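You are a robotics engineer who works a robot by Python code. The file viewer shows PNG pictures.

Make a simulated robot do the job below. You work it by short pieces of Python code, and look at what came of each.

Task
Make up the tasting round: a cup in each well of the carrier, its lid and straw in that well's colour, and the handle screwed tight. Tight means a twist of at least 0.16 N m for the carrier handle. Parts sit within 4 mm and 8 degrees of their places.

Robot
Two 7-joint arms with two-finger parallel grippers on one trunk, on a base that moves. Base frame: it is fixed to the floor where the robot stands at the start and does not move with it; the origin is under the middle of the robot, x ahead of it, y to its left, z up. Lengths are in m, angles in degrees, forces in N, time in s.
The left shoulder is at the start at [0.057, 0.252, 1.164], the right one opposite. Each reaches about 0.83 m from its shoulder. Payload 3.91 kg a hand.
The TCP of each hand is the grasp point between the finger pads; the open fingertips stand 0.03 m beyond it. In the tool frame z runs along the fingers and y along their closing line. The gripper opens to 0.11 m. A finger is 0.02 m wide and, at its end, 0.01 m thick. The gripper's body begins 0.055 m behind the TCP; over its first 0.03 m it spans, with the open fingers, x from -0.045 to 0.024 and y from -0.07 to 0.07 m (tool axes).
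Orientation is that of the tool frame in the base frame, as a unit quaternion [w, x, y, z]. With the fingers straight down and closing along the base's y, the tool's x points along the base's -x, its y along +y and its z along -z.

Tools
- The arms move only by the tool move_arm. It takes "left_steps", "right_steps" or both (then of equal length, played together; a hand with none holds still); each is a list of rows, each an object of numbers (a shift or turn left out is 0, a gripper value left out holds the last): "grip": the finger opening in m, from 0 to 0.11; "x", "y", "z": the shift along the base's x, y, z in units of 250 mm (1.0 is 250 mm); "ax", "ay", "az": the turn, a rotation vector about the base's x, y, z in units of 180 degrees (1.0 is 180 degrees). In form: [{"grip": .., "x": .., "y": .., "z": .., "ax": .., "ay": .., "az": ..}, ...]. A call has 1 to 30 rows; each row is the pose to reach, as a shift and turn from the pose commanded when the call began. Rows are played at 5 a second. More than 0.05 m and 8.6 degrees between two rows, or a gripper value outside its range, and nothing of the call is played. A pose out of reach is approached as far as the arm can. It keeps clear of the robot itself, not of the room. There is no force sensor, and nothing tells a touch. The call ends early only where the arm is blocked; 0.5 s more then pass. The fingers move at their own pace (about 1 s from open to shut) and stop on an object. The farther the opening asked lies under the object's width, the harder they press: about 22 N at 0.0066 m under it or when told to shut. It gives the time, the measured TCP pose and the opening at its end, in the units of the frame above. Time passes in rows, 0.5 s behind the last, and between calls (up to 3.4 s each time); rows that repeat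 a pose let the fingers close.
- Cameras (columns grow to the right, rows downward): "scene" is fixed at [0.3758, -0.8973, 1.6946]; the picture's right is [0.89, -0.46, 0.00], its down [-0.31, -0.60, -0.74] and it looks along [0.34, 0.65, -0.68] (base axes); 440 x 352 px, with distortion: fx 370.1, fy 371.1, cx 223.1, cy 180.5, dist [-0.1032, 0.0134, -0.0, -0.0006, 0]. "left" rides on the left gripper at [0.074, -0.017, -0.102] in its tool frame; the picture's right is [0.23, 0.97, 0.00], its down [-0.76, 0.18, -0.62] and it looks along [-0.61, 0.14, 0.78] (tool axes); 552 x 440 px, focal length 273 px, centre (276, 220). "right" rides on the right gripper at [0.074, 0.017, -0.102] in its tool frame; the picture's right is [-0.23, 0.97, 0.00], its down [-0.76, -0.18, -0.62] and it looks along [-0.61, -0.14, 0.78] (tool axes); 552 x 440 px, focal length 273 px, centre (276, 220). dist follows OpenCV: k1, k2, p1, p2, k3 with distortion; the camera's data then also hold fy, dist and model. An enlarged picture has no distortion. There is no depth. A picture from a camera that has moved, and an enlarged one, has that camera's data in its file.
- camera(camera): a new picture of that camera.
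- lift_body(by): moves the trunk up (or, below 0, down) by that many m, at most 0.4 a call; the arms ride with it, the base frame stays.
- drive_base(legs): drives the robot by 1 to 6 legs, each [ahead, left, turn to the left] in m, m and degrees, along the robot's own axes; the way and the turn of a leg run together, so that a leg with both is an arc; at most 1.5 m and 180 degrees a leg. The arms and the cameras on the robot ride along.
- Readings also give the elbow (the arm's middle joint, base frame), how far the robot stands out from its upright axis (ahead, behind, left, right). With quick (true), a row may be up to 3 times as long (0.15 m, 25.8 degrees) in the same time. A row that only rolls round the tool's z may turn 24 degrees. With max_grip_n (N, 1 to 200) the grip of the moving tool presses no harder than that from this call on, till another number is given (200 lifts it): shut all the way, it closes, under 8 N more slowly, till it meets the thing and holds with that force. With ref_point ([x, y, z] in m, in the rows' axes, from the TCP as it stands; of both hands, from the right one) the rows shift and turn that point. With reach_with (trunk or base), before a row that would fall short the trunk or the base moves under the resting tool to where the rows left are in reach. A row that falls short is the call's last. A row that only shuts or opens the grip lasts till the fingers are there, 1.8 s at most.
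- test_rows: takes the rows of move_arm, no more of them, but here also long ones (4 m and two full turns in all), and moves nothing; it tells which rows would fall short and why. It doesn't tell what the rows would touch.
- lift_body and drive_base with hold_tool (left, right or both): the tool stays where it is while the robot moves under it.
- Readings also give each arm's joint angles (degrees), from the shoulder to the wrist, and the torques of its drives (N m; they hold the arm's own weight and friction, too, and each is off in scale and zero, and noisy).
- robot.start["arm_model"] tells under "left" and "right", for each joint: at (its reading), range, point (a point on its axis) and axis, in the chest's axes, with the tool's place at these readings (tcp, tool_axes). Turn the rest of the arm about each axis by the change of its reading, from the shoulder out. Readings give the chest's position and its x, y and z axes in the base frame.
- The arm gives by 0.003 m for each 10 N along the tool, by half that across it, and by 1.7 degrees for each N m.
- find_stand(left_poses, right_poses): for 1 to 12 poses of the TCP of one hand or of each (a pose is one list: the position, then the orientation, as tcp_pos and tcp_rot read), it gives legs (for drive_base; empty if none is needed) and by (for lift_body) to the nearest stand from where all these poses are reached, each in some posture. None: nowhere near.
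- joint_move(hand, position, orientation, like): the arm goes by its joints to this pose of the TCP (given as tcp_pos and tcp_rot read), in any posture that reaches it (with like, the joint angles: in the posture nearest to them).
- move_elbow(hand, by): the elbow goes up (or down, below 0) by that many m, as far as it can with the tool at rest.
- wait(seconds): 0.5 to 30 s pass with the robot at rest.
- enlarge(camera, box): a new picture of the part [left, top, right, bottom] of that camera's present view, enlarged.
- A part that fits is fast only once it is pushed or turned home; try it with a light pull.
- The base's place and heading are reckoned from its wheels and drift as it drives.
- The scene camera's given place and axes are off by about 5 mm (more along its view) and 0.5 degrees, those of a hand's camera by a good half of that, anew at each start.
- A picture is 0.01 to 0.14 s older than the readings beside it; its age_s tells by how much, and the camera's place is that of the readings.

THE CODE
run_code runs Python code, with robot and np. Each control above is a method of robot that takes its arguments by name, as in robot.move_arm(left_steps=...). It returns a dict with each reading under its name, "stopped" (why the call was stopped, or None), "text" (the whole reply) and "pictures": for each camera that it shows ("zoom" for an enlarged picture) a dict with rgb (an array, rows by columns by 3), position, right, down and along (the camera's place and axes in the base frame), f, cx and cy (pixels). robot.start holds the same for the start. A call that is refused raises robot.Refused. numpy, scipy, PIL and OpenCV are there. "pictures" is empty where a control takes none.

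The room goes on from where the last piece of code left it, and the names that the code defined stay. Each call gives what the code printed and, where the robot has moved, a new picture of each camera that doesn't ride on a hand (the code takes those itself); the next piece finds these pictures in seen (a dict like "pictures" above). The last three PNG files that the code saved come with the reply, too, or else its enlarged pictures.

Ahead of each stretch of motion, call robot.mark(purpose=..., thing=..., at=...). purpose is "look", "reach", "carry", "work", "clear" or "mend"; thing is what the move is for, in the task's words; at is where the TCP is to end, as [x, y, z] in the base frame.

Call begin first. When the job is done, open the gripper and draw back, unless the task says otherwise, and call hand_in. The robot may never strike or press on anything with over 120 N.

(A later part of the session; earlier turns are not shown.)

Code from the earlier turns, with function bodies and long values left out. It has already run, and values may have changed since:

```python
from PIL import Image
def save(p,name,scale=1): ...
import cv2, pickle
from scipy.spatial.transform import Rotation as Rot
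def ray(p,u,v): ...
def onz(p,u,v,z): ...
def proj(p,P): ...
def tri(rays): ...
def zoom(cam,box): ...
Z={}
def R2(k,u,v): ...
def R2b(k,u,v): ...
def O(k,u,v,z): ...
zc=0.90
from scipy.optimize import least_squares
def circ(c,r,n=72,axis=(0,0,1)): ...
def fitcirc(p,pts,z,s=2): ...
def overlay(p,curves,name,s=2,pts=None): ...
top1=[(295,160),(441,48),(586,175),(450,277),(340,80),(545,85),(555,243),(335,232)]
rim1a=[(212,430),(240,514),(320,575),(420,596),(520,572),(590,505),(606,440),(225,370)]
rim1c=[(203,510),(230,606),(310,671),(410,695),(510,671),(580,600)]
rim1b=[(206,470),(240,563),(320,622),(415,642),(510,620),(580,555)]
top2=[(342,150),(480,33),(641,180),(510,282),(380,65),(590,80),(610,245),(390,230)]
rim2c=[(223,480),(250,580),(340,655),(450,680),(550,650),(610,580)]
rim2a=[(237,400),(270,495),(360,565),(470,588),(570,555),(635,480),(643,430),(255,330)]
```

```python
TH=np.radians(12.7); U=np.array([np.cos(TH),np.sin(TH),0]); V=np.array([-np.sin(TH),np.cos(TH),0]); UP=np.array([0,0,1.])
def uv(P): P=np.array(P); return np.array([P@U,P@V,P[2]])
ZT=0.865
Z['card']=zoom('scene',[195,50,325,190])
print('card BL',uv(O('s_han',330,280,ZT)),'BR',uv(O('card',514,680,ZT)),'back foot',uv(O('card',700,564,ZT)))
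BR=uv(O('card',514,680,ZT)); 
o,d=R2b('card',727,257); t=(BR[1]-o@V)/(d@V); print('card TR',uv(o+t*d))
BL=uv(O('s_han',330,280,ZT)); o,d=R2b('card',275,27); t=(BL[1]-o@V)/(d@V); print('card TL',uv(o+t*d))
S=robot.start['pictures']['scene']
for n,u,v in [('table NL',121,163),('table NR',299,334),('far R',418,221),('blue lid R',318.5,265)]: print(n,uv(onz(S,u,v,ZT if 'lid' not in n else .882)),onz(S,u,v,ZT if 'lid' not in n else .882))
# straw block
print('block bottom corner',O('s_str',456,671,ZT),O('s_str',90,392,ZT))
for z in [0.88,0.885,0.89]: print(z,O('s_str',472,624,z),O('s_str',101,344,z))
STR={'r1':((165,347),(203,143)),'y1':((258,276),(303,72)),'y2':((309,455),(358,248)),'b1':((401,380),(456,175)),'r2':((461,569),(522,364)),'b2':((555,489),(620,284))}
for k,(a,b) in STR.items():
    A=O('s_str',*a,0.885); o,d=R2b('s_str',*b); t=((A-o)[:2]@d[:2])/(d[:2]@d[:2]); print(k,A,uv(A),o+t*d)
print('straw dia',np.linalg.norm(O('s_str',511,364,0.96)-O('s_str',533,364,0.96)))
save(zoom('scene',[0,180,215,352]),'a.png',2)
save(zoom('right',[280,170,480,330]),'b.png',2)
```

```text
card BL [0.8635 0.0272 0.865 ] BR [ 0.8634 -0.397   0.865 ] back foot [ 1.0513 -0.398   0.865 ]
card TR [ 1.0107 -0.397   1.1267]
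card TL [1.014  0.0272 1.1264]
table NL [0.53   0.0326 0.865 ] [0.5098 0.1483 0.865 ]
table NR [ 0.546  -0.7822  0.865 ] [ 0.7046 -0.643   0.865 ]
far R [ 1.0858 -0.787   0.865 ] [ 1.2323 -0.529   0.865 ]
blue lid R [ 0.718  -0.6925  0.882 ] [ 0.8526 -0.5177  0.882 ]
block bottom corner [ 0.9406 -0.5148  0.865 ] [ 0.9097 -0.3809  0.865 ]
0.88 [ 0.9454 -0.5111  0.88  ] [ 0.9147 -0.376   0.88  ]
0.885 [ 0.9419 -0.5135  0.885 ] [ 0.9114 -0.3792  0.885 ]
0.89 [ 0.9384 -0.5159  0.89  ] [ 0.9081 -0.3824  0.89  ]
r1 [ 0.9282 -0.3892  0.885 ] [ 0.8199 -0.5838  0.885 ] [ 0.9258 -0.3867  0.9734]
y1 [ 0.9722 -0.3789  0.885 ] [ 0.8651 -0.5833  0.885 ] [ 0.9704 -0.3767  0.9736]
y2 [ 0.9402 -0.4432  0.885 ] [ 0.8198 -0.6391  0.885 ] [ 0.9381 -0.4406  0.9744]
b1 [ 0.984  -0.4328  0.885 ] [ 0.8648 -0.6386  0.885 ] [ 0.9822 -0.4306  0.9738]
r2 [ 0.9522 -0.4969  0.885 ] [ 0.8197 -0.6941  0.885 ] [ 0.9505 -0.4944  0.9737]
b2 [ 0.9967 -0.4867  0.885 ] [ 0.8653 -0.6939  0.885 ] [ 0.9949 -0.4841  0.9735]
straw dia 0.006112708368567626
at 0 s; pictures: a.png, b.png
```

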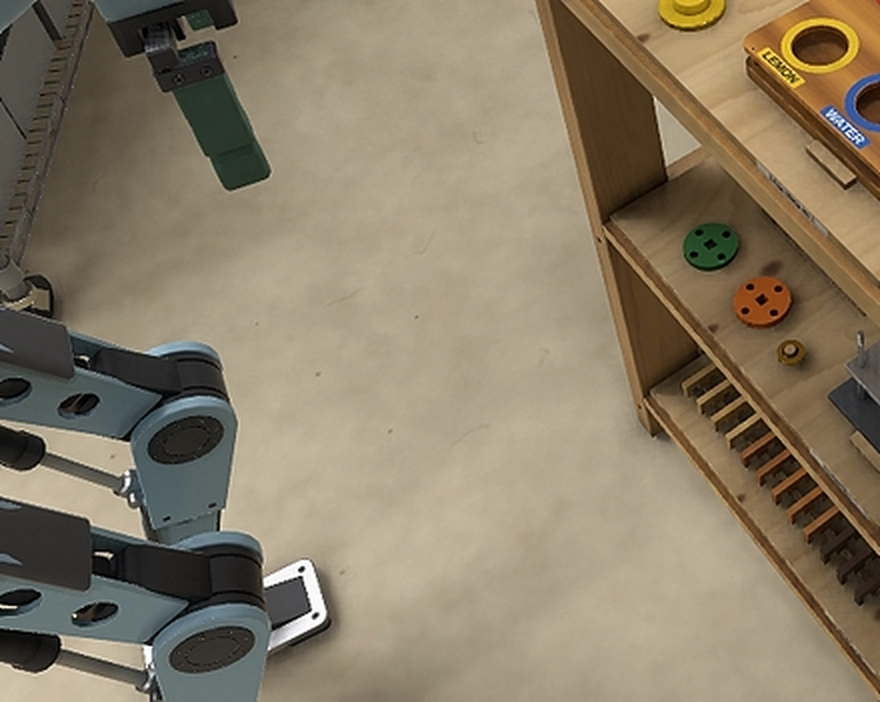

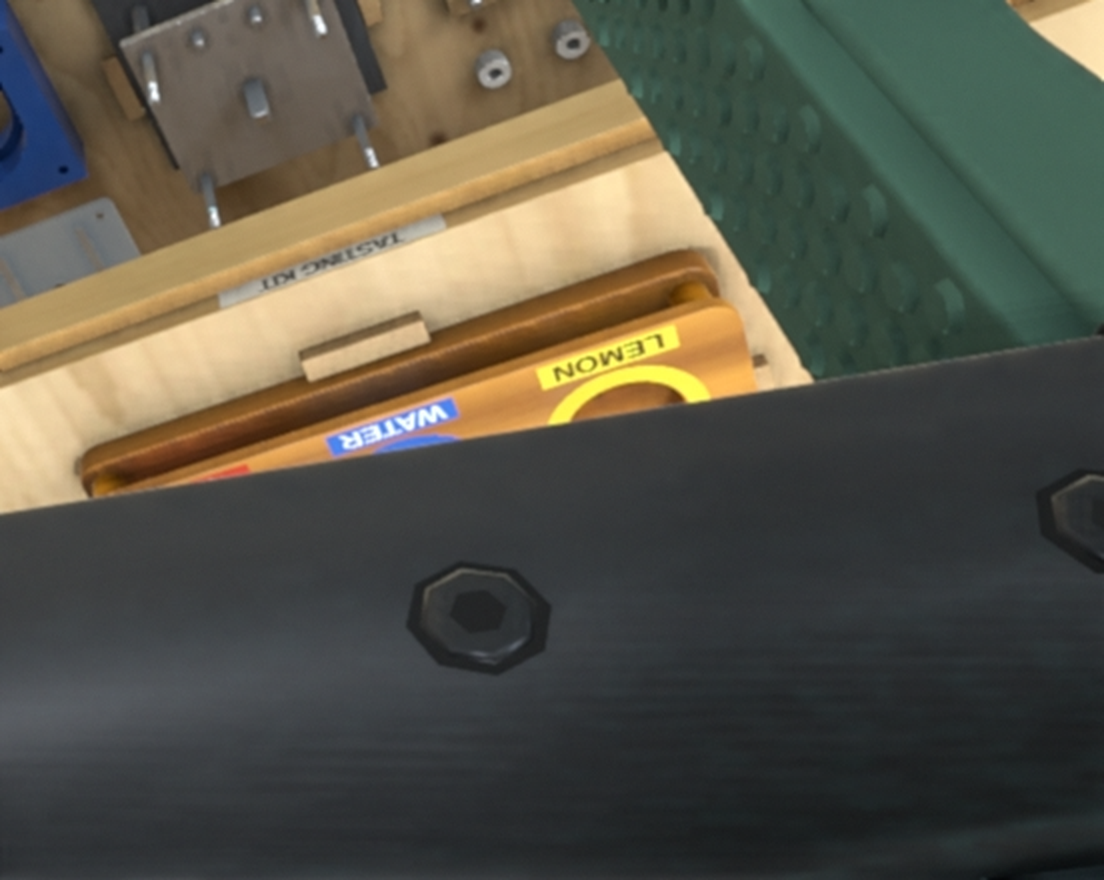

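```python
R0=np.diag([-1.,1,-1])
def Rz(d): return Rot.from_euler('z',d,degrees=True).as_matrix()
def Rax(a,d): a=np.array(a,float); return Rot.from_rotvec(a/np.linalg.norm(a)*np.radians(d)).as_matrix()
def q_of(R): q=Rot.from_matrix(R).as_quat(); return [q[3],q[0],q[1],q[2]]
def R_of(q): return Rot.from_quat([q[1],q[2],q[3],q[0]]).as_matrix()
def xy(u,v,z): return u*U+v*V+z*UP
def down(psi): return Rz(np.degrees(TH)+psi)@R0
def pose(P,R): return [float(x) for x in list(P)+q_of(R)]
zk=zoom('scene',[0,180,215,352]); Z['knee']=zk
for nm,(u,v),ys in [('L knee',(237,420),[0.08,0.12,0.16]),('R knee',(268,620),[-0.08,-0.12,-0.16])]:
    o,d=R2b('knee',u,v)
    for y in ys: print(nm,o+d*(y-o[1])/d[1])
print('foot',O('knee',330,620,0.0),O('knee',312,565,0.02))
print('table leg',uv(O('knee',650,437,0.0)))
Lp=[pose(xy(u,v,z),down(0)) for u,v,z in [(0.73,-0.453,0.94),(0.634,-0.453,0.94),(0.73,-0.289,0.94),(0.599,-0.152,0.90),(0.682,-0.03,0.90),(0.792,-0.108,1.04),(0.682,-0.371,1.15)]]
Rp=[pose(xy(u,v,z),down(0)) for u,v,z in [(0.644,-0.556,0.94),(0.627,-0.652,0.92),(0.898,-0.504,0.90),(0.946,-0.614,0.90),(0.972,-0.698,0.90),(0.73,-0.289,1.06),(0.634,-0.289,1.06)]]
r=robot.find_stand(left_poses=Lp,right_poses=Rp); print(r['text'])
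```

```text
L knee [0.1268 0.08   0.4352]
L knee [0.1166 0.12   0.3837]
L knee [0.1064 0.16   0.3321]
R knee [ 0.1016 -0.08    0.3334]
R knee [ 0.115 -0.12   0.4  ]
R knee [ 0.1284 -0.16    0.4666]
foot [0.1004 0.0862 0.    ] [0.0969 0.1535 0.02  ]
table leg [0.5409 0.0235 0.    ]
legs: None
by: None
at 0 s; pictures: scene, 024_zoom.png
```

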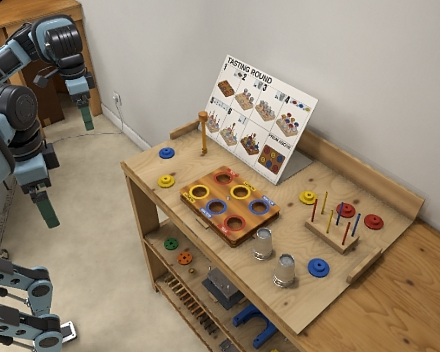

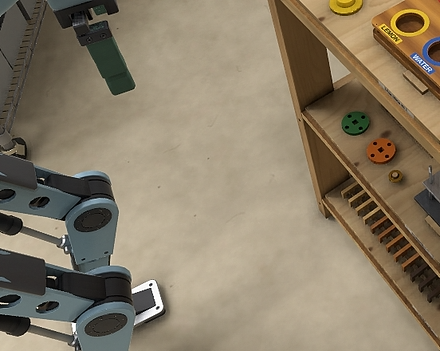

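```python
AM=robot.start['arm_model']
def rodr(a,t):
    K=np.array([[0,-a[2],a[1]],[a[2],0,-a[0]],[-a[1],a[0],0]]); return np.eye(3)+np.sin(t)*K+(1-np.cos(t))*K@K
ARM={}
for h in AM:
    m=AM[h]; ax=np.array(m['axis']); ax/=np.linalg.norm(ax,axis=1)[:,None]
    ARM[h]=dict(at=np.array(m['at']),rng=np.array(m['range']),pt=np.array(m['point']),ax=ax,tcp=np.array(m['tcp']),Rt=np.array(m['tool_axes']).T)
def fk(h,q,jac=False):
    m=ARM[h]; R=np.eye(3); p=np.zeros(3); axs=[];pts=[]
    for i in range(7):
        axs.append(R@m['ax'][i]); pts.append(R@m['pt'][i]+p)
        Ri=rodr(m['ax'][i],np.radians(q[i]-m['at'][i])); p=p+R@(m['pt'][i]-Ri@m['pt'][i]); R=R@Ri
    P=R@m['tcp']+p; Rt=R@m['Rt']
    if jac:
        axs=np.array(axs);pts=np.array(pts)
        return P,Rt,np.vstack([np.cross(axs,P-pts).T,axs.T]),pts
    return P,Rt
C0=np.array(robot.start['chest position']); CA0=np.array(robot.start['chest axes']).T
P,Rt=fk('left',robot.start['left_joint angles']); print(C0+CA0@P,CA0@Rt)
print(CA0)
def ik(h,P,R,q0,C,CA,it=80,null=0.0):
    m=ARM[h]; Pc=CA.T@(P-C); Rc=CA.T@R; q=np.array(q0,float); mid=m['rng'].mean(1); half=(m['rng'][:,1]-m['rng'][:,0])/2
    for k in range(it):
        p,r,J,_=fk(h,q,True)
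        e=np.r_[Pc-p,0.3*Rot.from_matrix(Rc@r.T).as_rotvec()]; J=J.copy(); J[3:]*=0.3
        Ji=J.T@np.linalg.inv(J@J.T+1e-4*np.eye(6))
        dq=Ji@e
        if null and k<it-12:
            g=-null*((q-mid)/half)**5/np.radians(half)
            dq+= (np.eye(7)-np.linalg.pinv(J)@J)@g
        n=np.abs(dq).max()
        if n>0.3: dq*=0.3/n
        q=np.clip(q+np.degrees(dq),m['rng'][:,0],m['rng'][:,1])
        if np.linalg.norm(e)<2e-4 and (not null or n<2e-3): break
    p,r=fk(h,q); return q,np.linalg.norm(Pc-p)+0.3*np.linalg.norm(Rot.from_matrix(Rc@r.T).as_rotvec())
def chest_at(ur,vr,hd=0):
    Rb=Rz(np.degrees(TH)+hd); return xy(ur,vr,0)+Rb@(C0+np.array([0.003,0,0])),Rb@CA0
def margin(h,q): r=ARM[h]['rng']; return np.minimum(q-r[:,0],r[:,1]-q)
qL0=np.array(robot.start['left_joint angles']); qR0=np.array(robot.start['right_joint angles'])
for hand,q in [('left',qL0),('right',qR0)]:
    print(hand, fk(hand,np.zeros(7),True)[3], fk(hand,np.zeros(7)))
for lp,rp in [(Lp,None),(None,Rp),(Lp[:3],Rp[:2])]:
    kw={}
    if lp: kw['left_poses']=lp
    if rp: kw['right_poses']=rp
    print(robot.find_stand(**kw)['text'])
```

```text
[0.4316 0.0393 1.166 ] [[-1.     -0.0008 -0.0009]
 [-0.0008  1.     -0.0006]
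 [ 0.0009 -0.0006 -1.    ]]
[[ 0.913   0.      0.4079]
 [ 0.      1.      0.    ]
 [-0.4079  0.      0.913 ]]
left [[ 0.02    0.182   0.    ]
 [ 0.02    0.252   0.    ]
 [ 0.02    0.252  -0.0998]
 [ 0.05    0.2519 -0.3328]
 [ 0.0199  0.2519 -0.4311]
 [ 0.0199  0.252  -0.64  ]
 [ 0.0199  0.252  -0.695 ]] (array([ 0.02  ,  0.2521, -0.8301]), array([[-1.    , -0.0002, -0.0002],
       [-0.0002,  1.    , -0.    ],
       [ 0.0002, -0.    , -1.    ]]))
right [[ 0.02   -0.182   0.    ]
 [ 0.02   -0.252   0.    ]
 [ 0.02   -0.252  -0.0999]
 [ 0.0499 -0.252  -0.3328]
 [ 0.0199 -0.252  -0.4311]
 [ 0.0198 -0.252  -0.64  ]
 [ 0.0199 -0.2521 -0.695 ]] (array([ 0.0198, -0.2521, -0.8301]), array([[-1.    ,  0.0001, -0.0001],
       [ 0.0001,  1.    , -0.0001],
       [ 0.0001, -0.0002, -1.    ]]))
legs: [[0.3, -0.3, 0.0]]
by: 0.0
legs: [[0.3, -0.3, 0.0], [0.0, 0.0, 30.0]]
by: -0.1
legs: [[0.3, -0.3, 0.0]]
by: 0.0
at 0 s; pictures: scene
```

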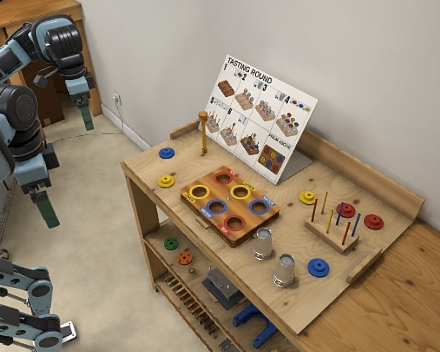

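```python
W={'fr':(0.730,-0.289),'fy':(0.730,-0.371),'fb':(0.730,-0.453),'ny':(0.634,-0.289),'nb':(0.634,-0.371),'nr':(0.634,-0.453)}
def scan(ur,vr,hd,items,psis):
    C,CA=chest_at(ur,vr,hd)
    for h,n,(u,v,z) in items:
        out=[]
        for psi in psis:
            q0=np.array([60,70,-20 if h=='left' else -20,100,-50,90,-90.])
            best=None
            for q7 in (-100,100):
                q0[6]=q7
                q,e=ik(h,xy(u,v,z),down(psi),q0,C,CA,null=0.05)
                m=margin(h,q).min() if e<0.002 else -1
                if best is None or m>best[0]: best=(m,q)
            out.append('%4d:%3d(q7 %4d)'%(psi,best[0],best[1][6]))
        print(h[0],n.ljust(6),' '.join(out),np.round(best[1]))
items=[('left','ylid',(0.599,-0.152,0.90)),('left','ylidH',(0.599,-0.152,1.0)),('left','blid',(0.682,-0.03,0.90)),('left','han',(0.792,-0.108,1.04)),('left','hanH',(0.682,-0.371,1.16))]+[('left',k,(*W[k],0.95)) for k in W]+\
 [('right','st1',(0.644,-0.556,0.94)),('right','st2',(0.627,-0.652,0.92)),('right','st2H',(0.627,-0.652,1.03)),('right','red2',(0.972,-0.698,0.90)),('right','red2H',(0.972,-0.698,1.03)),('right','red1H',(0.946,-0.614,1.03)),('right','ylid',(0.898,-0.504,0.9)),('right','strH',(0.865,-0.583,1.1))]+[('right',k,(*W[k],1.08)) for k in W]
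scan(0.33,-0.42,0,items,[-90,-45,0,45,90])
```

```text
l ylid    -90: -1(q7 -172)  -45: -1(q7 -151)    0: -1(q7 -106)   45: -1(q7  -61)   90: -1(q7  -16) [  55.   68.  -47.  144. -112.  100.  -17.]
l ylidH   -90: -1(q7 -172)  -45: -1(q7 -145)    0: -1(q7 -100)   45: -1(q7  -55)   90: -1(q7  -10) [ 82.  70. -48. 144. -85. 105. -10.]
l blid    -90: 14(q7  133)  -45: -1(q7 -172)    0: 14(q7 -136)   45: 14(q7  -91)   90: 14(q7  -47) [  40.   79.  -25.  129. -104.   89.  -47.]
l han     -90:  9(q7  141)  -45: -1(q7 -172)    0:  9(q7 -128)   45:  9(q7  -83)   90:  9(q7  -38) [105.  59. -67. 111. -89. 106. -38.]
l hanH    -90:  1(q7 -170)  -45: 12(q7 -127)    0: 13(q7  -83)   45: 13(q7  -38)   90: 13(q7    6) [134.  22. -76. 114. -64. 101.   7.]
l fr      -90: -1(q7 -172)  -45: 16(q7 -141)    0: 16(q7  -96)   45: 17(q7  -51)   90: 16(q7   -6) [100.  37. -79. 122. -98.  98.  -6.]
l fy      -90: -1(q7 -172)  -45: 18(q7 -134)    0: 19(q7  -89)   45: 19(q7  -44)   90: 18(q7    0) [104.  23. -83. 115. -98.  96.   1.]
l fb      -90: -1(q7 -172)  -45: 21(q7 -130)    0: 21(q7  -85)   45: 21(q7  -40)   90: 20(q7    3) [106.   9. -86. 103. -97.  95.   4.]
l ny      -90:  3(q7 -168)  -45:  3(q7 -124)    0:  3(q7  -78)   45:  3(q7  -33)   90:  3(q7   10) [ 98.  38. -80. 141. -98. 100.  11.]
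l nb      -90: 11(q7 -160)  -45: 12(q7 -115)    0: 12(q7  -70)   45: 12(q7  -25)   90: 12(q7   19) [103.  22. -86. 132. -97.  97.  19.]
l nr      -90: 14(q7 -157)  -45: 21(q7 -112)    0: 21(q7  -67)   45: 21(q7  -22)   90: 20(q7   22) [106.   7. -88. 119. -97.  95.  22.]
r st1     -90:  4(q7    7)  -45:  4(q7  -37)    0:  4(q7  -82)   45:  4(q7 -127)   90:  0(q7 -171) [ 101.   40.  -85.  139.  -99.   95. -172.]
r st2     -90: -1(q7   -9)  -45: -1(q7  -54)    0: -1(q7  -99)   45: -1(q7 -144)   90: -1(q7 -172) [ 122.   61. -113.  144. -101.   78. -172.]
r st2H    -90: -1(q7   -3)  -45: -1(q7  -48)    0: -1(q7  -93)   45: -1(q7 -138)   90: -1(q7 -172) [  85.   53.  -44.  144.  -80.  115. -172.]
r red2    -90: 23(q7  -62)  -45: 22(q7 -108)    0: 18(q7 -153)   45: 11(q7  160)   90: 22(q7  116) [  97.   29.  -70.   59. -109.   92.  117.]
r red2H   -90: 13(q7  -61)  -45: 12(q7 -106)    0: 13(q7 -151)   45:  8(q7  163)   90: 12(q7  118) [112.  30. -74.  60. -99. 102. 118.]
r red1H   -90: 13(q7  -47)  -45: 13(q7  -93)    0: 13(q7 -138)   45: -1(q7 -172)   90: 13(q7  131) [112.  27. -76.  69. -96. 101. 132.]
r ylid    -90: 22(q7  -32)  -45: 22(q7  -77)    0: 22(q7 -122)   45:  4(q7 -167)   90: 21(q7  146) [  98.   18.  -77.   77. -107.   94.  147.]
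r strH    -90: 11(q7  -31)  -45: 11(q7  -76)    0: 10(q7 -121)   45:  5(q7 -166)   90: 11(q7  148) [123.  32. -81.  89. -83. 104. 149.]
r fr      -90: 14(q7    1)  -45: 14(q7  -43)    0: 14(q7  -88)   45: 14(q7 -133)   90: -1(q7 -172) [ 120.   -9.  -77.   82.  -86.  102. -172.]
r fy      -90: 17(q7    3)  -45: 18(q7  -41)    0: 17(q7  -86)   45: 16(q7 -131)   90: -1(q7 -172) [ 118.    5.  -76.   98.  -84.  104. -172.]
r fb      -90: 16(q7    1)  -45: 16(q7  -43)    0: 16(q7  -88)   45: 15(q7 -133)   90: -1(q7 -172) [ 113.   18.  -70.  110.  -84.  109. -172.]
r ny      -90: 13(q7   18)  -45: 13(q7  -26)    0: 13(q7  -71)   45: 13(q7 -116)   90: 11(q7 -160) [ 126.  -10.  -81.   98.  -78.   96. -161.]
r nb      -90: 20(q7   21)  -45: 20(q7  -24)    0: 20(q7  -68)   45: 19(q7 -113)   90: 13(q7 -158) [ 124.    4.  -78.  114.  -76.   97. -158.]
r nr      -90: 17(q7   19)  -45: 17(q7  -25)    0: 17(q7  -70)   45: 17(q7 -114)   90: 12(q7 -159) [ 121.   18.  -75.  126.  -74.   99. -159.]
at 0 s; pictures: none, as the robot has not moved
```

```python
def wd(h,uvz,C,CA):
    sh=C+CA@ARM[h]['pt'][1]; return np.linalg.norm(xy(*uvz)+0.19*UP-sh)
for e in (144,140,135,45,35,25):
    q=np.zeros(7);q[3]=e; print(e,np.linalg.norm(fk('left',q,True)[3][5]-ARM['left']['pt'][1]).round(3),end='; ')
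print()
res=[]
for ur in np.arange(0.24,0.37,0.01):
  for vr in np.arange(-0.52,-0.30,0.01):
    for hd in (-10,-5,0,5,10,15):
        C,CA=chest_at(ur,vr,hd); d=np.array([wd(h,p,C,CA) for h,n,p in items])
        res.append((min(d.min()-0.255,(0.625-d.max())*1.5),ur,vr,hd,d.min(),d.max(),items[d.argmin()][1],items[d.argmax()][1]))
res.sort(reverse=True)
for r in res[:12]: print(np.round(r[:6],3),r[6:])
print([ (np.round(r[:6],3),r[6:]) for r in res if r[3]==0][:4])
```

```text
144 0.256; 140 0.276; 135 0.301; 45 0.614; 35 0.628; 25 0.638; 
[ 0.026  0.29  -0.52   5.     0.283  0.608] ('st2', 'red2')
[ 0.025  0.29  -0.51   5.     0.28   0.607] ('st2', 'red2')
[ 0.024  0.27  -0.52  10.     0.279  0.606] ('st2', 'red2')
[ 0.021  0.29  -0.5    5.     0.276  0.606] ('st2', 'red2')
[ 0.021  0.27  -0.51  10.     0.276  0.605] ('st2', 'red2')
[ 0.021  0.25  -0.52  15.     0.276  0.605] ('st2', 'red2')
[ 0.02   0.3   -0.52   5.     0.275  0.599] ('st2', 'fr')
[ 0.018  0.24  -0.48  15.     0.274  0.613] ('st2', 'red2')
[ 0.018  0.24  -0.49  15.     0.276  0.613] ('st2', 'red2')
[ 0.018  0.26  -0.47  10.     0.274  0.613] ('st2', 'red2')
[ 0.018  0.29  -0.49   5.     0.273  0.605] ('st2', 'red2')
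[ 0.018  0.26  -0.48  10.     0.277  0.613] ('st2', 'red2')
[(array([ 0.008,  0.3  , -0.52 ,  0.   ,  0.266,  0.62 ]), ('ylidH', 'red2')), (array([ 0.007,  0.3  , -0.51 ,  0.   ,  0.262,  0.619]), ('ylidH', 'red2')), (array([ 0.003,  0.3  , -0.5  ,  0.   ,  0.258,  0.618]), ('ylidH', 'red2')), (array([ 0.002,  0.31 , -0.52 ,  0.   ,  0.257,  0.61 ]), ('ylidH', 'fr'))]
at 0 s; pictures: none, as the robot has not moved
```

```python
scan(0.26,-0.49,10,items,[-90,-45,0,45,90])
C,CA=chest_at(0.26,-0.49,10)
A1=Rz(10)@U; A2=Rz(10)@V
for Hp in [xy(0.64,-0.46,1.08),xy(0.66,-0.48,1.08),xy(0.64,-0.48,1.12)]:
    RR=Rax(A1,90)@down(10); RL=Rax(A1,-90)@down(100)
    print(np.round(ik('right',Hp-0.035*A2,RR,[90,40,-70,120,-90,95,-80],C,CA,null=0.05)[0]),np.round(ik('left',Hp+0.035*A2,RL,[90,40,-70,120,-90,95,0],C,CA,null=0.05)[0]))
pr=robot.camera(camera='right')['pictures']['right']
print('cabinet corner',onz(pr,102,91,0.0),uv(onz(pr,102,91,0.0)),'edge',onz(pr,30,0,0.0),'bin',onz(pr,122,165,0.0),uv(onz(pr,122,165,0)))
```

```text
l ylid    -90: 17(q7  141)  -45: -1(q7 -172)    0: 17(q7 -128)   45: 17(q7  -83)   90: 17(q7  -38) [  77.   60.  -61.  127. -107.   97.  -39.]
l ylidH   -90: 11(q7  144)  -45:  1(q7 -170)    0: 10(q7 -125)   45: 11(q7  -80)   90: 11(q7  -35) [ 96.  61. -63. 128. -91. 104. -35.]
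l blid    -90: 20(q7  114)  -45: 13(q7  158)    0: 16(q7 -155)   45: 20(q7 -110)   90: 20(q7  -65) [  81.   60.  -59.  100. -105.   94.  -66.]
l han     -90: 11(q7  117)  -45:  9(q7  162)    0: 11(q7 -152)   45: 11(q7 -107)   90: 11(q7  -62) [112.  40. -75.  78. -94. 103. -62.]
l hanH    -90: 11(q7  160)  -45: 10(q7 -152)    0: 12(q7 -108)   45: 12(q7  -63)   90: 12(q7  -18) [133.  19. -81.  97. -70. 103. -18.]
l fr      -90: 17(q7  148)  -45:  6(q7 -165)    0: 18(q7 -121)   45: 18(q7  -76)   90: 18(q7  -31) [103.  29. -79. 100. -99.  97. -31.]
l fy      -90: 15(q7  156)  -45: 13(q7 -158)    0: 19(q7 -113)   45: 19(q7  -68)   90: 19(q7  -23) [105.  18. -83.  95. -98.  95. -23.]
l fb      -90: 11(q7  160)  -45: 18(q7 -153)    0: 21(q7 -108)   45: 21(q7  -63)   90: 20(q7  -18) [106.   5. -85.  87. -98.  94. -19.]
l ny      -90:  9(q7  162)  -45: 16(q7 -152)    0: 16(q7 -107)   45: 17(q7  -62)   90: 16(q7  -17) [100.  37. -79. 122. -98.  98. -17.]
l nb      -90:  0(q7  172)  -45: 18(q7 -142)    0: 19(q7  -97)   45: 19(q7  -52)   90: 18(q7   -7) [104.  24. -84. 117. -97.  96.  -7.]
l nr      -90: -1(q7 -172)  -45: 21(q7 -136)    0: 21(q7  -91)   45: 21(q7  -46)   90: 20(q7   -1) [106.  10. -86. 109. -97.  95.  -1.]
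r st1     -90: 14(q7    8)  -45: 14(q7  -36)    0: 14(q7  -81)   45: 14(q7 -126)   90:  0(q7 -171) [ 100.   39.  -82.  129.  -99.   96. -171.]
r st2     -90:  4(q7   -2)  -45:  4(q7  -47)    0:  4(q7  -92)   45:  4(q7 -137)   90: -1(q7 -172) [ 109.   59.  -97.  139. -100.   85. -172.]
r st2H    -90:  4(q7    2)  -45:  4(q7  -42)    0:  4(q7  -87)   45:  4(q7 -132)   90: -1(q7 -172) [  95.   54.  -56.  139.  -83.  110. -172.]
r red2    -90: 24(q7  -64)  -45: 24(q7 -109)    0: 17(q7 -154)   45: 13(q7  158)   90: 23(q7  115) [  99.   28.  -68.   45. -110.   91.  115.]
r red2H   -90: 14(q7  -63)  -45: 13(q7 -108)    0: 13(q7 -153)   45: 10(q7  161)   90: 13(q7  116) [ 112.   29.  -72.   47. -103.  102.  116.]
r red1H   -90: 14(q7  -50)  -45: 13(q7  -95)    0: 13(q7 -140)   45: -1(q7 -172)   90: 13(q7  129) [ 113.   24.  -74.   55. -100.  101.  129.]
r ylid    -90: 23(q7  -37)  -45: 23(q7  -82)    0: 23(q7 -127)   45:  0(q7 -171)   90: 22(q7  142) [  99.   15.  -74.   60. -109.   93.  142.]
r strH    -90:  9(q7  -32)  -45:  9(q7  -77)    0:  9(q7 -122)   45:  4(q7 -167)   90:  9(q7  147) [121.  31. -80.  78. -87. 105. 148.]
r fr      -90: 12(q7   -7)  -45: 13(q7  -52)    0: 13(q7  -97)   45: 12(q7 -142)   90: -1(q7 -172) [ 121.  -10.  -79.   62.  -89.  102. -172.]
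r fy      -90: 15(q7   -2)  -45: 16(q7  -47)    0: 15(q7  -92)   45: 15(q7 -137)   90: -1(q7 -172) [ 118.    5.  -77.   82.  -88.  104. -172.]
r fb      -90: 14(q7   -1)  -45: 15(q7  -46)    0: 14(q7  -91)   45: 14(q7 -136)   90: -1(q7 -172) [ 115.   18.  -73.   97.  -87.  107. -172.]
r ny      -90: 14(q7   10)  -45: 14(q7  -34)    0: 14(q7  -79)   45: 14(q7 -124)   90:  3(q7 -168) [ 124.   -9.  -82.   81.  -81.   98. -169.]
r nb      -90: 18(q7   15)  -45: 18(q7  -29)    0: 18(q7  -74)   45: 17(q7 -119)   90:  7(q7 -164) [ 123.    5.  -80.  100.  -80.   99. -164.]
r nr      -90: 16(q7   16)  -45: 17(q7  -28)    0: 16(q7  -73)   45: 16(q7 -118)   90:  8(q7 -163) [ 121.   19.  -78.  114.  -78.  100. -163.]
[  55.   49.  -36.  129.  -57.   39. -143.] [ 61.  37. -45. 128. -78.  35. -38.]
[  54.   51.  -34.  126.  -51.   43. -148.] [ 63.  32. -47. 124. -80.  36. -36.]
[  58.   53.  -32.  131.  -53.   40. -139.] [ 67.  33. -46. 129. -86.  36. -24.]
cabinet corner [ 0.3488 -1.1262  0.    ] [ 0.0927 -1.1754  0.    ] edge [ 0.0066 -1.1945  0.    ] bin [ 0.696  -1.2474  0.    ] [ 0.4047 -1.3699  0.    ]
at 0 s; pictures: none, as the robot has not moved
```

```python
Z['s_well']=zoom('scene',[212,195,256,240]); save(Z['s_well'],'a.png',2)
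Z['s_blid']=zoom('scene',[300,252,338,282]); save(Z['s_blid'],'b.png',2)
Z['s_corner']=zoom('scene',[218,222,254,251]); save(Z['s_corner'],'c.png',2)
Z['s_all']=zoom('scene',[175,160,290,252])
Z['s_ylid']=zoom('scene',[292,183,330,213]); Z['s_rlid1']=zoom('scene',[327,195,365,225]); Z['s_rlid2']=zoom('scene',[355,207,393,237])
Z['l0']=robot.camera(camera='left')['pictures']['left']; Z['r0']=robot.camera(camera='right')['pictures']['right']
for k in ['s_well','s_blid','s_corner']: print(k,Z[k]['f'])
```

```text
s_well 2881.2
s_blid 4126.4
s_corner 4451.2
at 0 s; pictures: a.png, b.png, c.png
```

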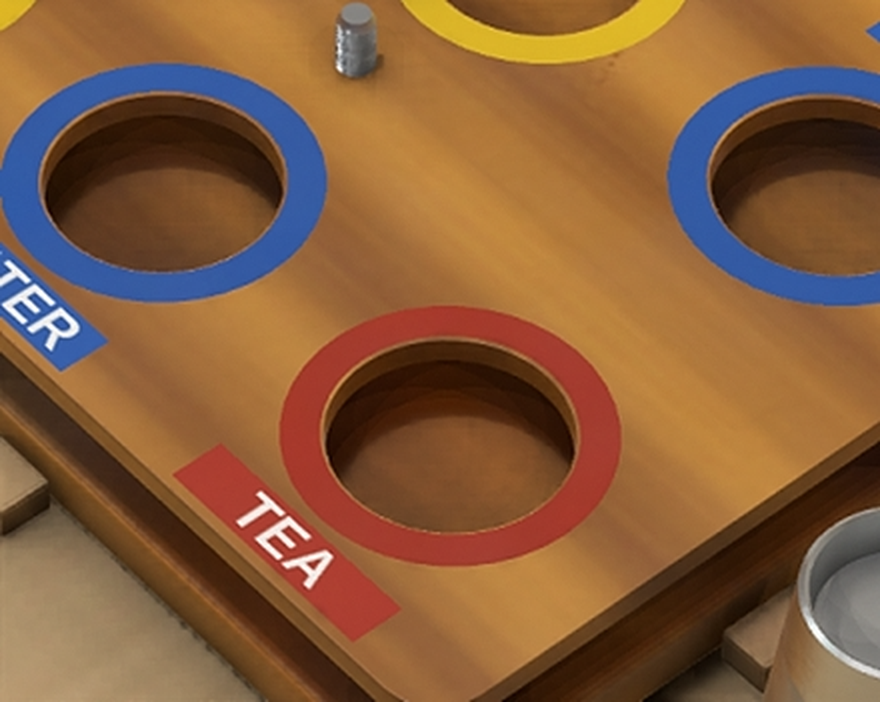

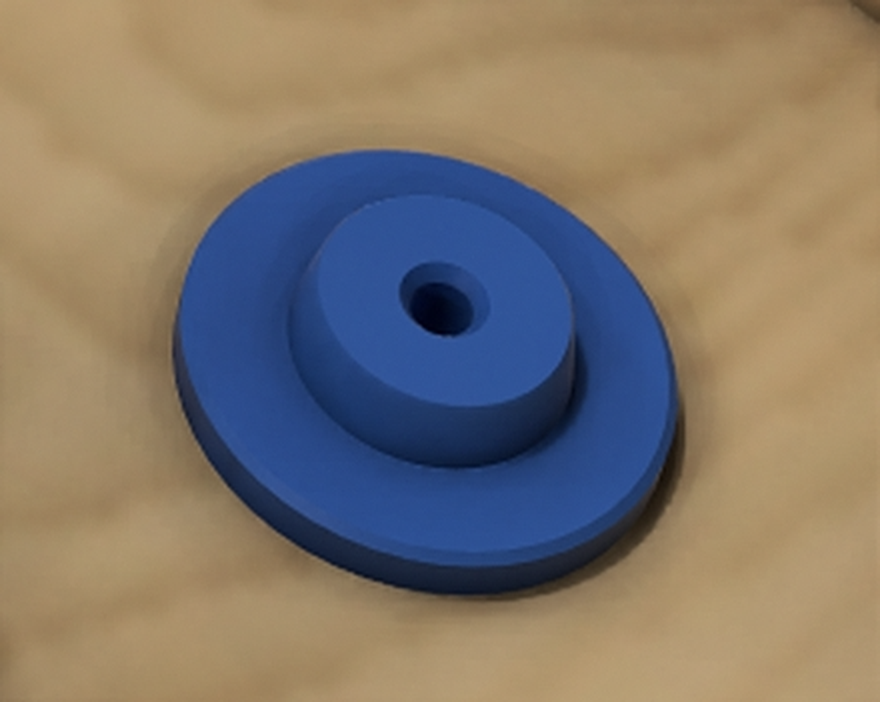

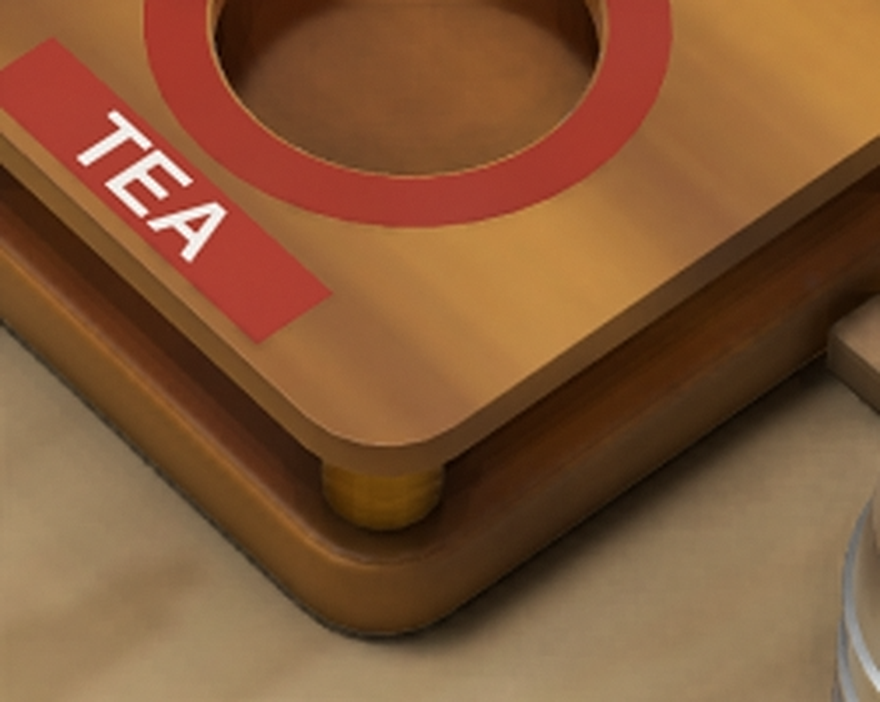

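```python
def zat(k,u,v,xyp):
    o,d=R2b(k,u,v); t=((np.array(xyp[:2])-o[:2])@d[:2])/(d[:2]@d[:2]); return (o+t*d)
B=O('s_corner',380,636,ZT); print(B)
for v in (562,473,445): print(v,zat('s_corner',383,v,B))
# lid
k='s_blid'
bot=[(174,360),(205,450),(290,540),(400,585),(480,594),(570,574),(650,505),(678,420)]
flg=[(177,335),(205,420),(290,510),(400,558),(480,566),(570,546),(645,480)]
flg2=[(240,440),(300,500),(400,544),(480,552),(560,536),(640,470)]
kb=[(288,330),(320,410),(390,455),(460,467),(530,448),(572,390)]
kt=[(315,280),(345,355),(400,393),(470,406),(540,380),(574,320),(520,225),(430,194),(350,215)]
hl=[(399,293),(440,261),(490,304),(450,337)]
hi=[(412,305),(440,281),(474,312)]
c,_=fitcirc(Z[k],bot,ZT); print('bottom',c)
def fitz(k,pts,c):
    zs=np.arange(0.86,0.90,0.0002); e=[np.linalg.norm(fitcirc(Z[k],pts,z)[0][:2]-c[:2]) for z in zs]; z=zs[np.argmin(e)]; return round(z-ZT,4),fitcirc(Z[k],pts,z)[0],min(e)
for n,p in [('flange',flg),('flange top',flg2),('knob base',kb),('knob top',kt),('hole',hl),('hole in',hi)]: print(n,fitz(k,p,c))
Bs=O('s_well',356,64,0.898); print('stud',Bs,zat('s_well',356,14,Bs),np.linalg.norm(O('s_well',335,64,0.898)-O('s_well',377,64,0.898)))
print('hole',np.linalg.norm(O('s_well',326,436,0.898)-O('s_well',577,436,0.898)),'ring',np.linalg.norm(O('s_well',279,436,0.898)-O('s_well',622,436,0.898)))
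```

```text
[ 0.6868 -0.3555  0.865 ]
562 [ 0.6869 -0.3556  0.8788]
473 [ 0.6866 -0.3554  0.895 ]
445 [ 0.6866 -0.3553  0.9   ]
bottom [ 0.8558 -0.5181  0.0291]
flange (np.float64(0.004), array([ 0.8552, -0.5175,  0.0283]), np.float64(0.0008797127655375985))
flange top (np.float64(0.0046), array([ 0.8556, -0.5179,  0.0267]), np.float64(0.00037089700615329394))
knob base (np.float64(0.0062), array([ 0.8556, -0.5179,  0.0165]), np.float64(0.00032171259034421463))
knob top (np.float64(0.0158), array([ 0.8556, -0.5178,  0.0147]), np.float64(0.000446360024227709))
hole (np.float64(0.016), array([ 0.8556, -0.518 ,  0.0052]), np.float64(0.0002975985951327023))
hole in (np.float64(0.0144), array([ 0.8557, -0.518 ,  0.0036]), np.float64(0.0002070602668156051))
stud [ 0.7483 -0.2095  0.898 ] [ 0.7482 -0.2095  0.9117] 0.008125873180265234
hole 0.04553580111464703 ring 0.06222621427220701
at 0 s; pictures: none, as the robot has not moved
```

```python
x0,y0,h0=robot.start['robot x, y, heading']
tgt=xy(0.26,-0.49,0); turn=22.7-h0; d=tgt-np.array([x0,y0,0]); hh=np.radians(turn/2)
al=Rz(-(h0+turn/2))@d/(np.sin(hh)/hh); print(al,turn)
robot.mark(purpose='reach',thing='cups',at=[float(x) for x in tgt+Rz(22.7)@np.array(robot.start['right_tcp_pos'])])
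last=robot.drive_base(legs=[[float(al[0]),float(al[1]),float(turn)]]); print(last['text'])
pl=robot.camera(camera='left')['pictures']['left']; pr=robot.camera(camera='right')['pictures']['right']
save(pl,'a.png',2); save(pr,'b.png',2)
```

```text
[ 0.2771 -0.4864  0.    ] 22.9
clock: 9.0
left_tcp_pos: [0.7557, -0.2378, 1.1669]
left_tcp_rot: [0.001, -0.186, 0.983, -0.001]
left_width: 0.1101
left_joint angles: [132.5, 18.2, -79.1, 96.5, -70.1, 103.9, -97.5]
left_joint torques: [18.78, 0.68, 7.91, -1.91, 0.7, 0.26, 0.33]
left_elbow: [0.5868, 0.006, 1.2697]
right_tcp_pos: [0.7607, -0.6124, 1.2144]
right_tcp_rot: [0.0, -0.186, 0.982, 0.0]
right_width: 0.1101
right_joint angles: [22.2, 120.1, 38.3, 125.8, -44.7, 97.0, -130.2]
right_joint torques: [6.08, 9.39, 4.76, -3.44, 0.1, 0.18, -0.02]
right_elbow: [0.6437, -0.895, 1.345]
trunk travel left (down, up): [-0.425, 0.089]
robot x, y, heading: [0.3705, -0.4325, 21.4]
stands out: [0.477, 0.28, 0.392, 0.61]
chest position: [0.4041, -0.4165, 1.1722]
chest axes: [[0.8495, 0.3347, -0.4079], [-0.3666, 0.9304, 0.0], [0.3795, 0.1495, 0.913]]
stopped in leg 1: the robot was blocked (the scanner: something stands in the base's way); the commanded pose is now the measured one
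at 9 s; pictures: scene, a.png, b.png
```

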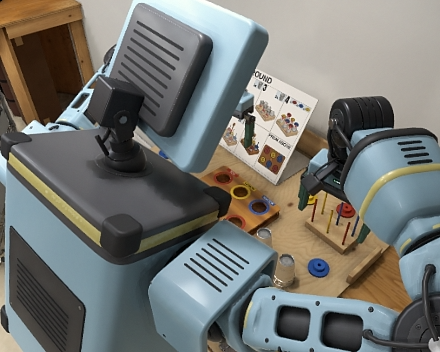

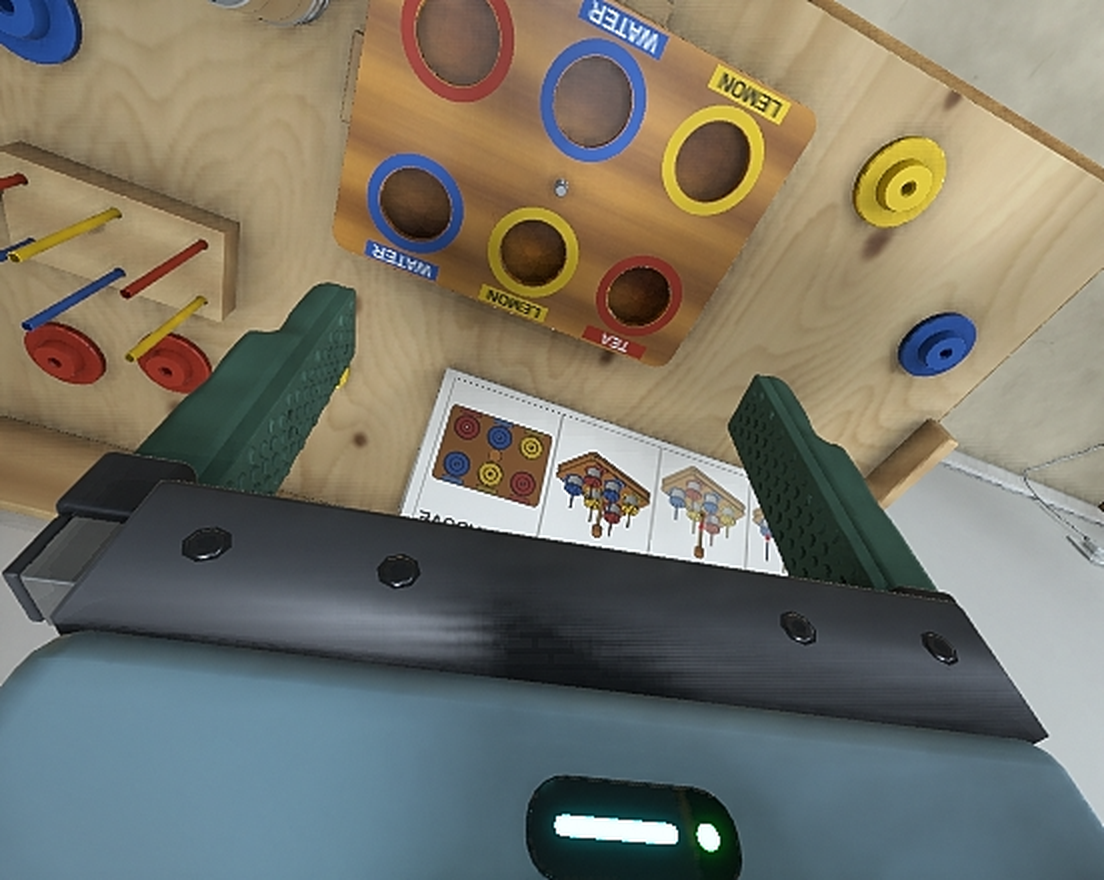

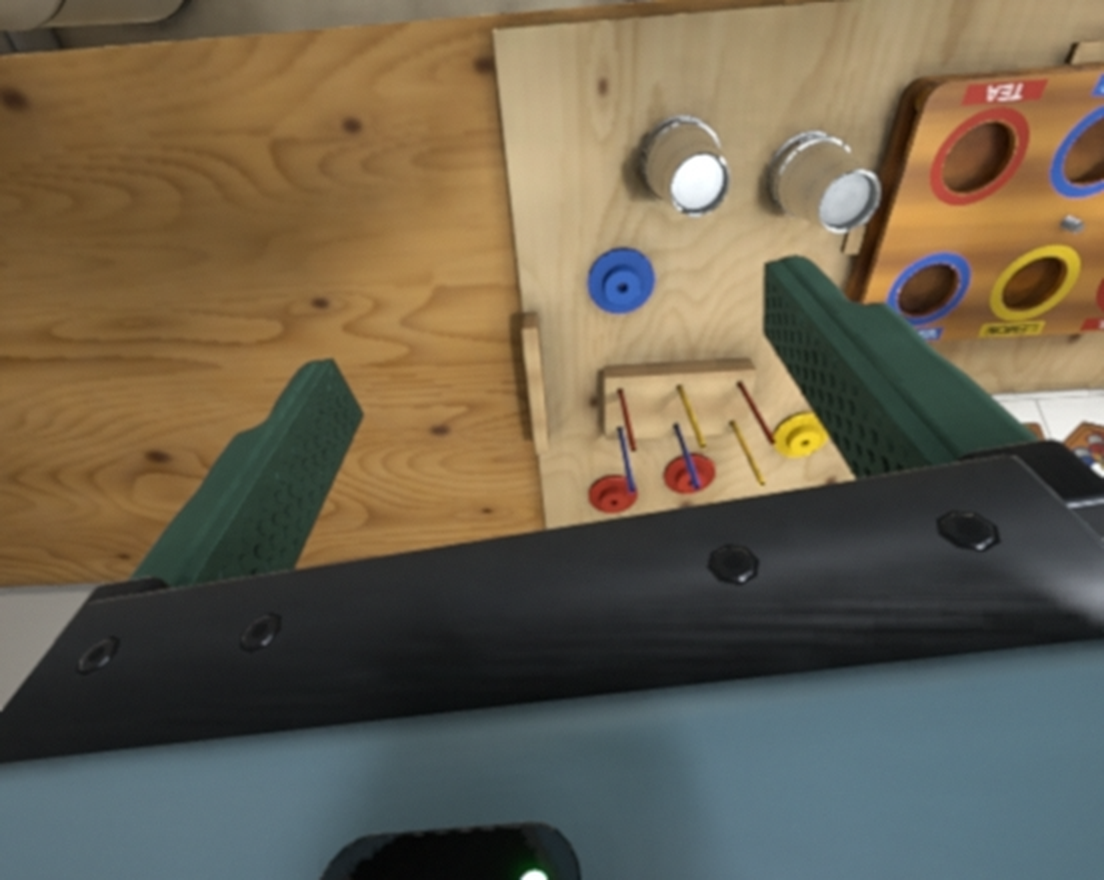

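```python
from scipy.ndimage import map_coordinates, gaussian_filter
MOUNT={}
def toolpose_from_cam(h,p):
    # nominal mount -> reading-based tool frame
    Rc=np.array([p['right'],p['down'],p['along']]).T
    return Rc,np.array(p['position'],float)
CAL={'left':np.zeros(6),'right':np.zeros(6),'scene':np.zeros(6)}   # shift (cam axes), rotvec (cam axes)
def corr(p,h,cal=None):
    c=CAL[h] if cal is None else cal
    Rc=np.array([p['right'],p['down'],p['along']]).T
    u_,_,vt=np.linalg.svd(Rc); Rc=u_@vt
    R=Rc@Rot.from_rotvec(c[3:]).as_matrix()
    q=dict(p); q['position']=np.array(p['position'])+Rc@c[:3]; q['right'],q['down'],q['along']=R.T
    return q
def rays(p,uvs):
    uvs=np.atleast_2d(uvs)
    d=np.array(p['along'])+np.outer((uvs[:,0]-p['cx'])/p['f'],p['right'])+np.outer((uvs[:,1]-p['cy'])/p['f'],p['down'])
    return np.array(p['position']),d/np.linalg.norm(d,axis=1)[:,None]
def shot(h,P,rad,base=None):
    p=base or robot.camera(camera=h)['pictures'][h]
    q=proj(corr(p,h),np.array(P))[0]; zc=(np.array(P)-p['position'])@p['along']
    H,Wd=p['rgb'].shape[:2]
    off=np.hypot((q[0]-p['cx'])/p['f'],(q[1]-p['cy'])/p['f'])
    hh=max(rad*p['f']/zc*np.sqrt(1+off**2),H/12); hh=min(hh,H/2); hw=hh*Wd/H
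    cx=np.clip(q[0],hw,Wd-hw); cy=np.clip(q[1],hh,H-hh)
    return zoom(h,[cx-hw,cy-hh,cx+hw,cy+hh])
def lab(p):
    if '_lab' not in p:
        L=cv2.cvtColor(np.asarray(p['rgb']).astype(np.float32)/255,cv2.COLOR_RGB2Lab); p['_lab']=gaussian_filter(L,(0.8,0.8,0))
    return p['_lab']
def edges(p,pc,c,r,w,n=90,arc=None,wt=(0.6,1,1),axis=(0,0,1),minmag=0.6):
    L=lab(p); C=circ(c,r,n+1,axis)[:-1]; C2=circ(c,r*1.01,n+1,axis)[:-1]
    if arc is not None:   # keep points by angle to the direction toward the camera
        t=np.array(pc['position'])-np.array(c); a=np.array(axis,float); t=t-a*(t@a); t/=np.linalg.norm(t)
        ang=np.degrees(np.arccos(np.clip((C-c)@t/r,-1,1))); keep=(ang>=arc[0])&(ang<=arc[1])
    else: keep=np.ones(n,bool)
    q=proj(pc,C); tg=np.roll(q,-1,0)-np.roll(q,1,0); nr=np.stack([tg[:,1],-tg[:,0]],1); nr/=np.linalg.norm(nr,axis=1)[:,None]
    s=np.arange(-w-1,w+1.01,0.5); out=[]
    for i in np.where(keep)[0]:
        pts=q[i]+np.outer(s,nr[i])
        if pts.min()<2 or pts[:,0].max()>L.shape[1]-3 or pts[:,1].max()>L.shape[0]-3: continue
        prof=np.stack([map_coordinates(L[...,k],[pts[:,1]-0.5,pts[:,0]-0.5],order=1)*wt[k] for k in range(3)],1)
        g=np.linalg.norm(prof[2:]-prof[:-2],axis=1); gs=g*np.exp(-0.5*(s[1:-1]/(1.2*w))**2); j=np.argmax(gs)
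        if j in (0,len(g)-1) or g[j]<minmag: continue
        lo,hi=max(j-2,0),min(j+3,len(g)); ww=np.clip(g[lo:hi]-0.6*g[j],0,None)
        out.append(q[i]+nr[i]*(ww@s[1:-1][lo:hi]/ww.sum()))
    return np.array(out).reshape(-1,2)
def cres(pc,pts,c,r,axis=(0,0,1)):
    # distance (m, across the ray) between rays and circle
    o,d=rays(pc,pts); a=np.array(axis,float); t=((c-o)@a)/(d@a); X=o+d*t[:,None]-c; rr=np.linalg.norm(X,axis=1); e=X/rr[:,None]
    tg=np.cross(a,e); nn=np.cross(d,tg); nn/=np.linalg.norm(nn,axis=1)[:,None]
    return (rr-r)*np.abs((nn*e).sum(1))
def fitobj(p,h,c,model,ws=(12,6,3),free='xy',show=None):
    # model: list of (dz, r, arc)
    pc=corr(p,h); c=np.array(c,float)
    for w in ws:
        E=[edges(p,pc,c+np.array([0,0,m[0]]),m[1],w,arc=m[2]) for m in model]
        def f(x):
            cc=c+np.r_[x[:2],x[2] if free=='xyz' else 0]
            return np.concatenate([cres(pc,e,cc+np.array([0,0,m[0]]),m[1]) for e,m in zip(E,model) if len(e)]+[[x[2]*1e-3]])
        r=least_squares(f,np.zeros(3),loss='cauchy',f_scale=0.0003,x_scale=0.001); c=c+np.r_[r.x[:2],r.x[2] if free=='xyz' else 0]
    E2=[]
    for e,m in zip(E,model):
        E2.append(e[np.abs(cres(pc,e,c+np.array([0,0,m[0]]),m[1]))<0.0006] if len(e) else e)
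    if show: 
        overlay(pc,[circ(c+np.array([0,0,m[0]]),m[1]) for m in model],show)
    return c,E2,float(np.median(np.abs(r.fun)))
RING=[(0,0.031,None)]
ZC=0.899
WL={'nr':(457,37),'nb':(593,99),'ny':(713,160),'fb':(415,202),'fy':(533,251),'fr':(639,293)}
OBS=[]; OBJ={}
for k,(u,v) in WL.items():
    c=onz(pl,u/2,v/2,ZC); p=shot('left',c,0.04,pl); c2,E,e=fitobj(p,'left',c,RING,show='a.png' if k=='ny' else None)
    print(k,c2,len(E[0]),e, fitobj(p,'left',c2,RING,ws=(3,),free='xyz')[0]); OBJ['w_'+k]=c2; OBS.append(dict(h='left',p=p,obj='w_'+k,model=RING,E=E,view='L1'))
for k,(u,v) in {'nr':(980,157),'fb':(929,288),'fy':(1035,283)}.items():
    c=onz(pr,u/2,v/2,ZC); p=shot('right',c,0.04,pr); c2,E,e=fitobj(p,'right',c,RING,show='b.png' if k=='fy' else None)
    print('R',k,c2,len(E[0]),e); OBS.append(dict(h='right',p=p,obj='w_'+k,model=RING,E=E,view='R1'))
Z['r_cups']=zoom('right',[310,40,450,152]); save(Z['r_cups'],'c.png',2)
```

```text
nr [ 0.7331 -0.3145  0.899 ] 60 9.926426217132555e-05 [ 0.7335 -0.3146  0.8965]
nb [ 0.7161 -0.2345  0.899 ] 90 0.00016321972368979988 [ 0.7162 -0.2342  0.897 ]
ny [ 0.6989 -0.1546  0.899 ] 90 0.00013980217121613327 [ 0.699  -0.154   0.8972]
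fb [ 0.8267 -0.2943  0.899 ] 90 0.0001734578411468932 [ 0.8274 -0.2943  0.8969]
fy [ 0.8096 -0.2144  0.899 ] 90 0.00016002795819013458 [ 0.8102 -0.2141  0.897 ]
fr [ 0.7925 -0.1345  0.899 ] 90 0.0001726864339386664 [ 0.7931 -0.1337  0.8968]
R nr [ 0.7265 -0.3177  0.899 ] 90 0.00015197719688659088
R fb [ 0.8209 -0.2973  0.899 ] 75 0.00015086869650510714
R fy [ 0.8037 -0.2165  0.899 ] 90 0.00022874664194021645
at 9 s; pictures: a.png, b.png, c.png
```

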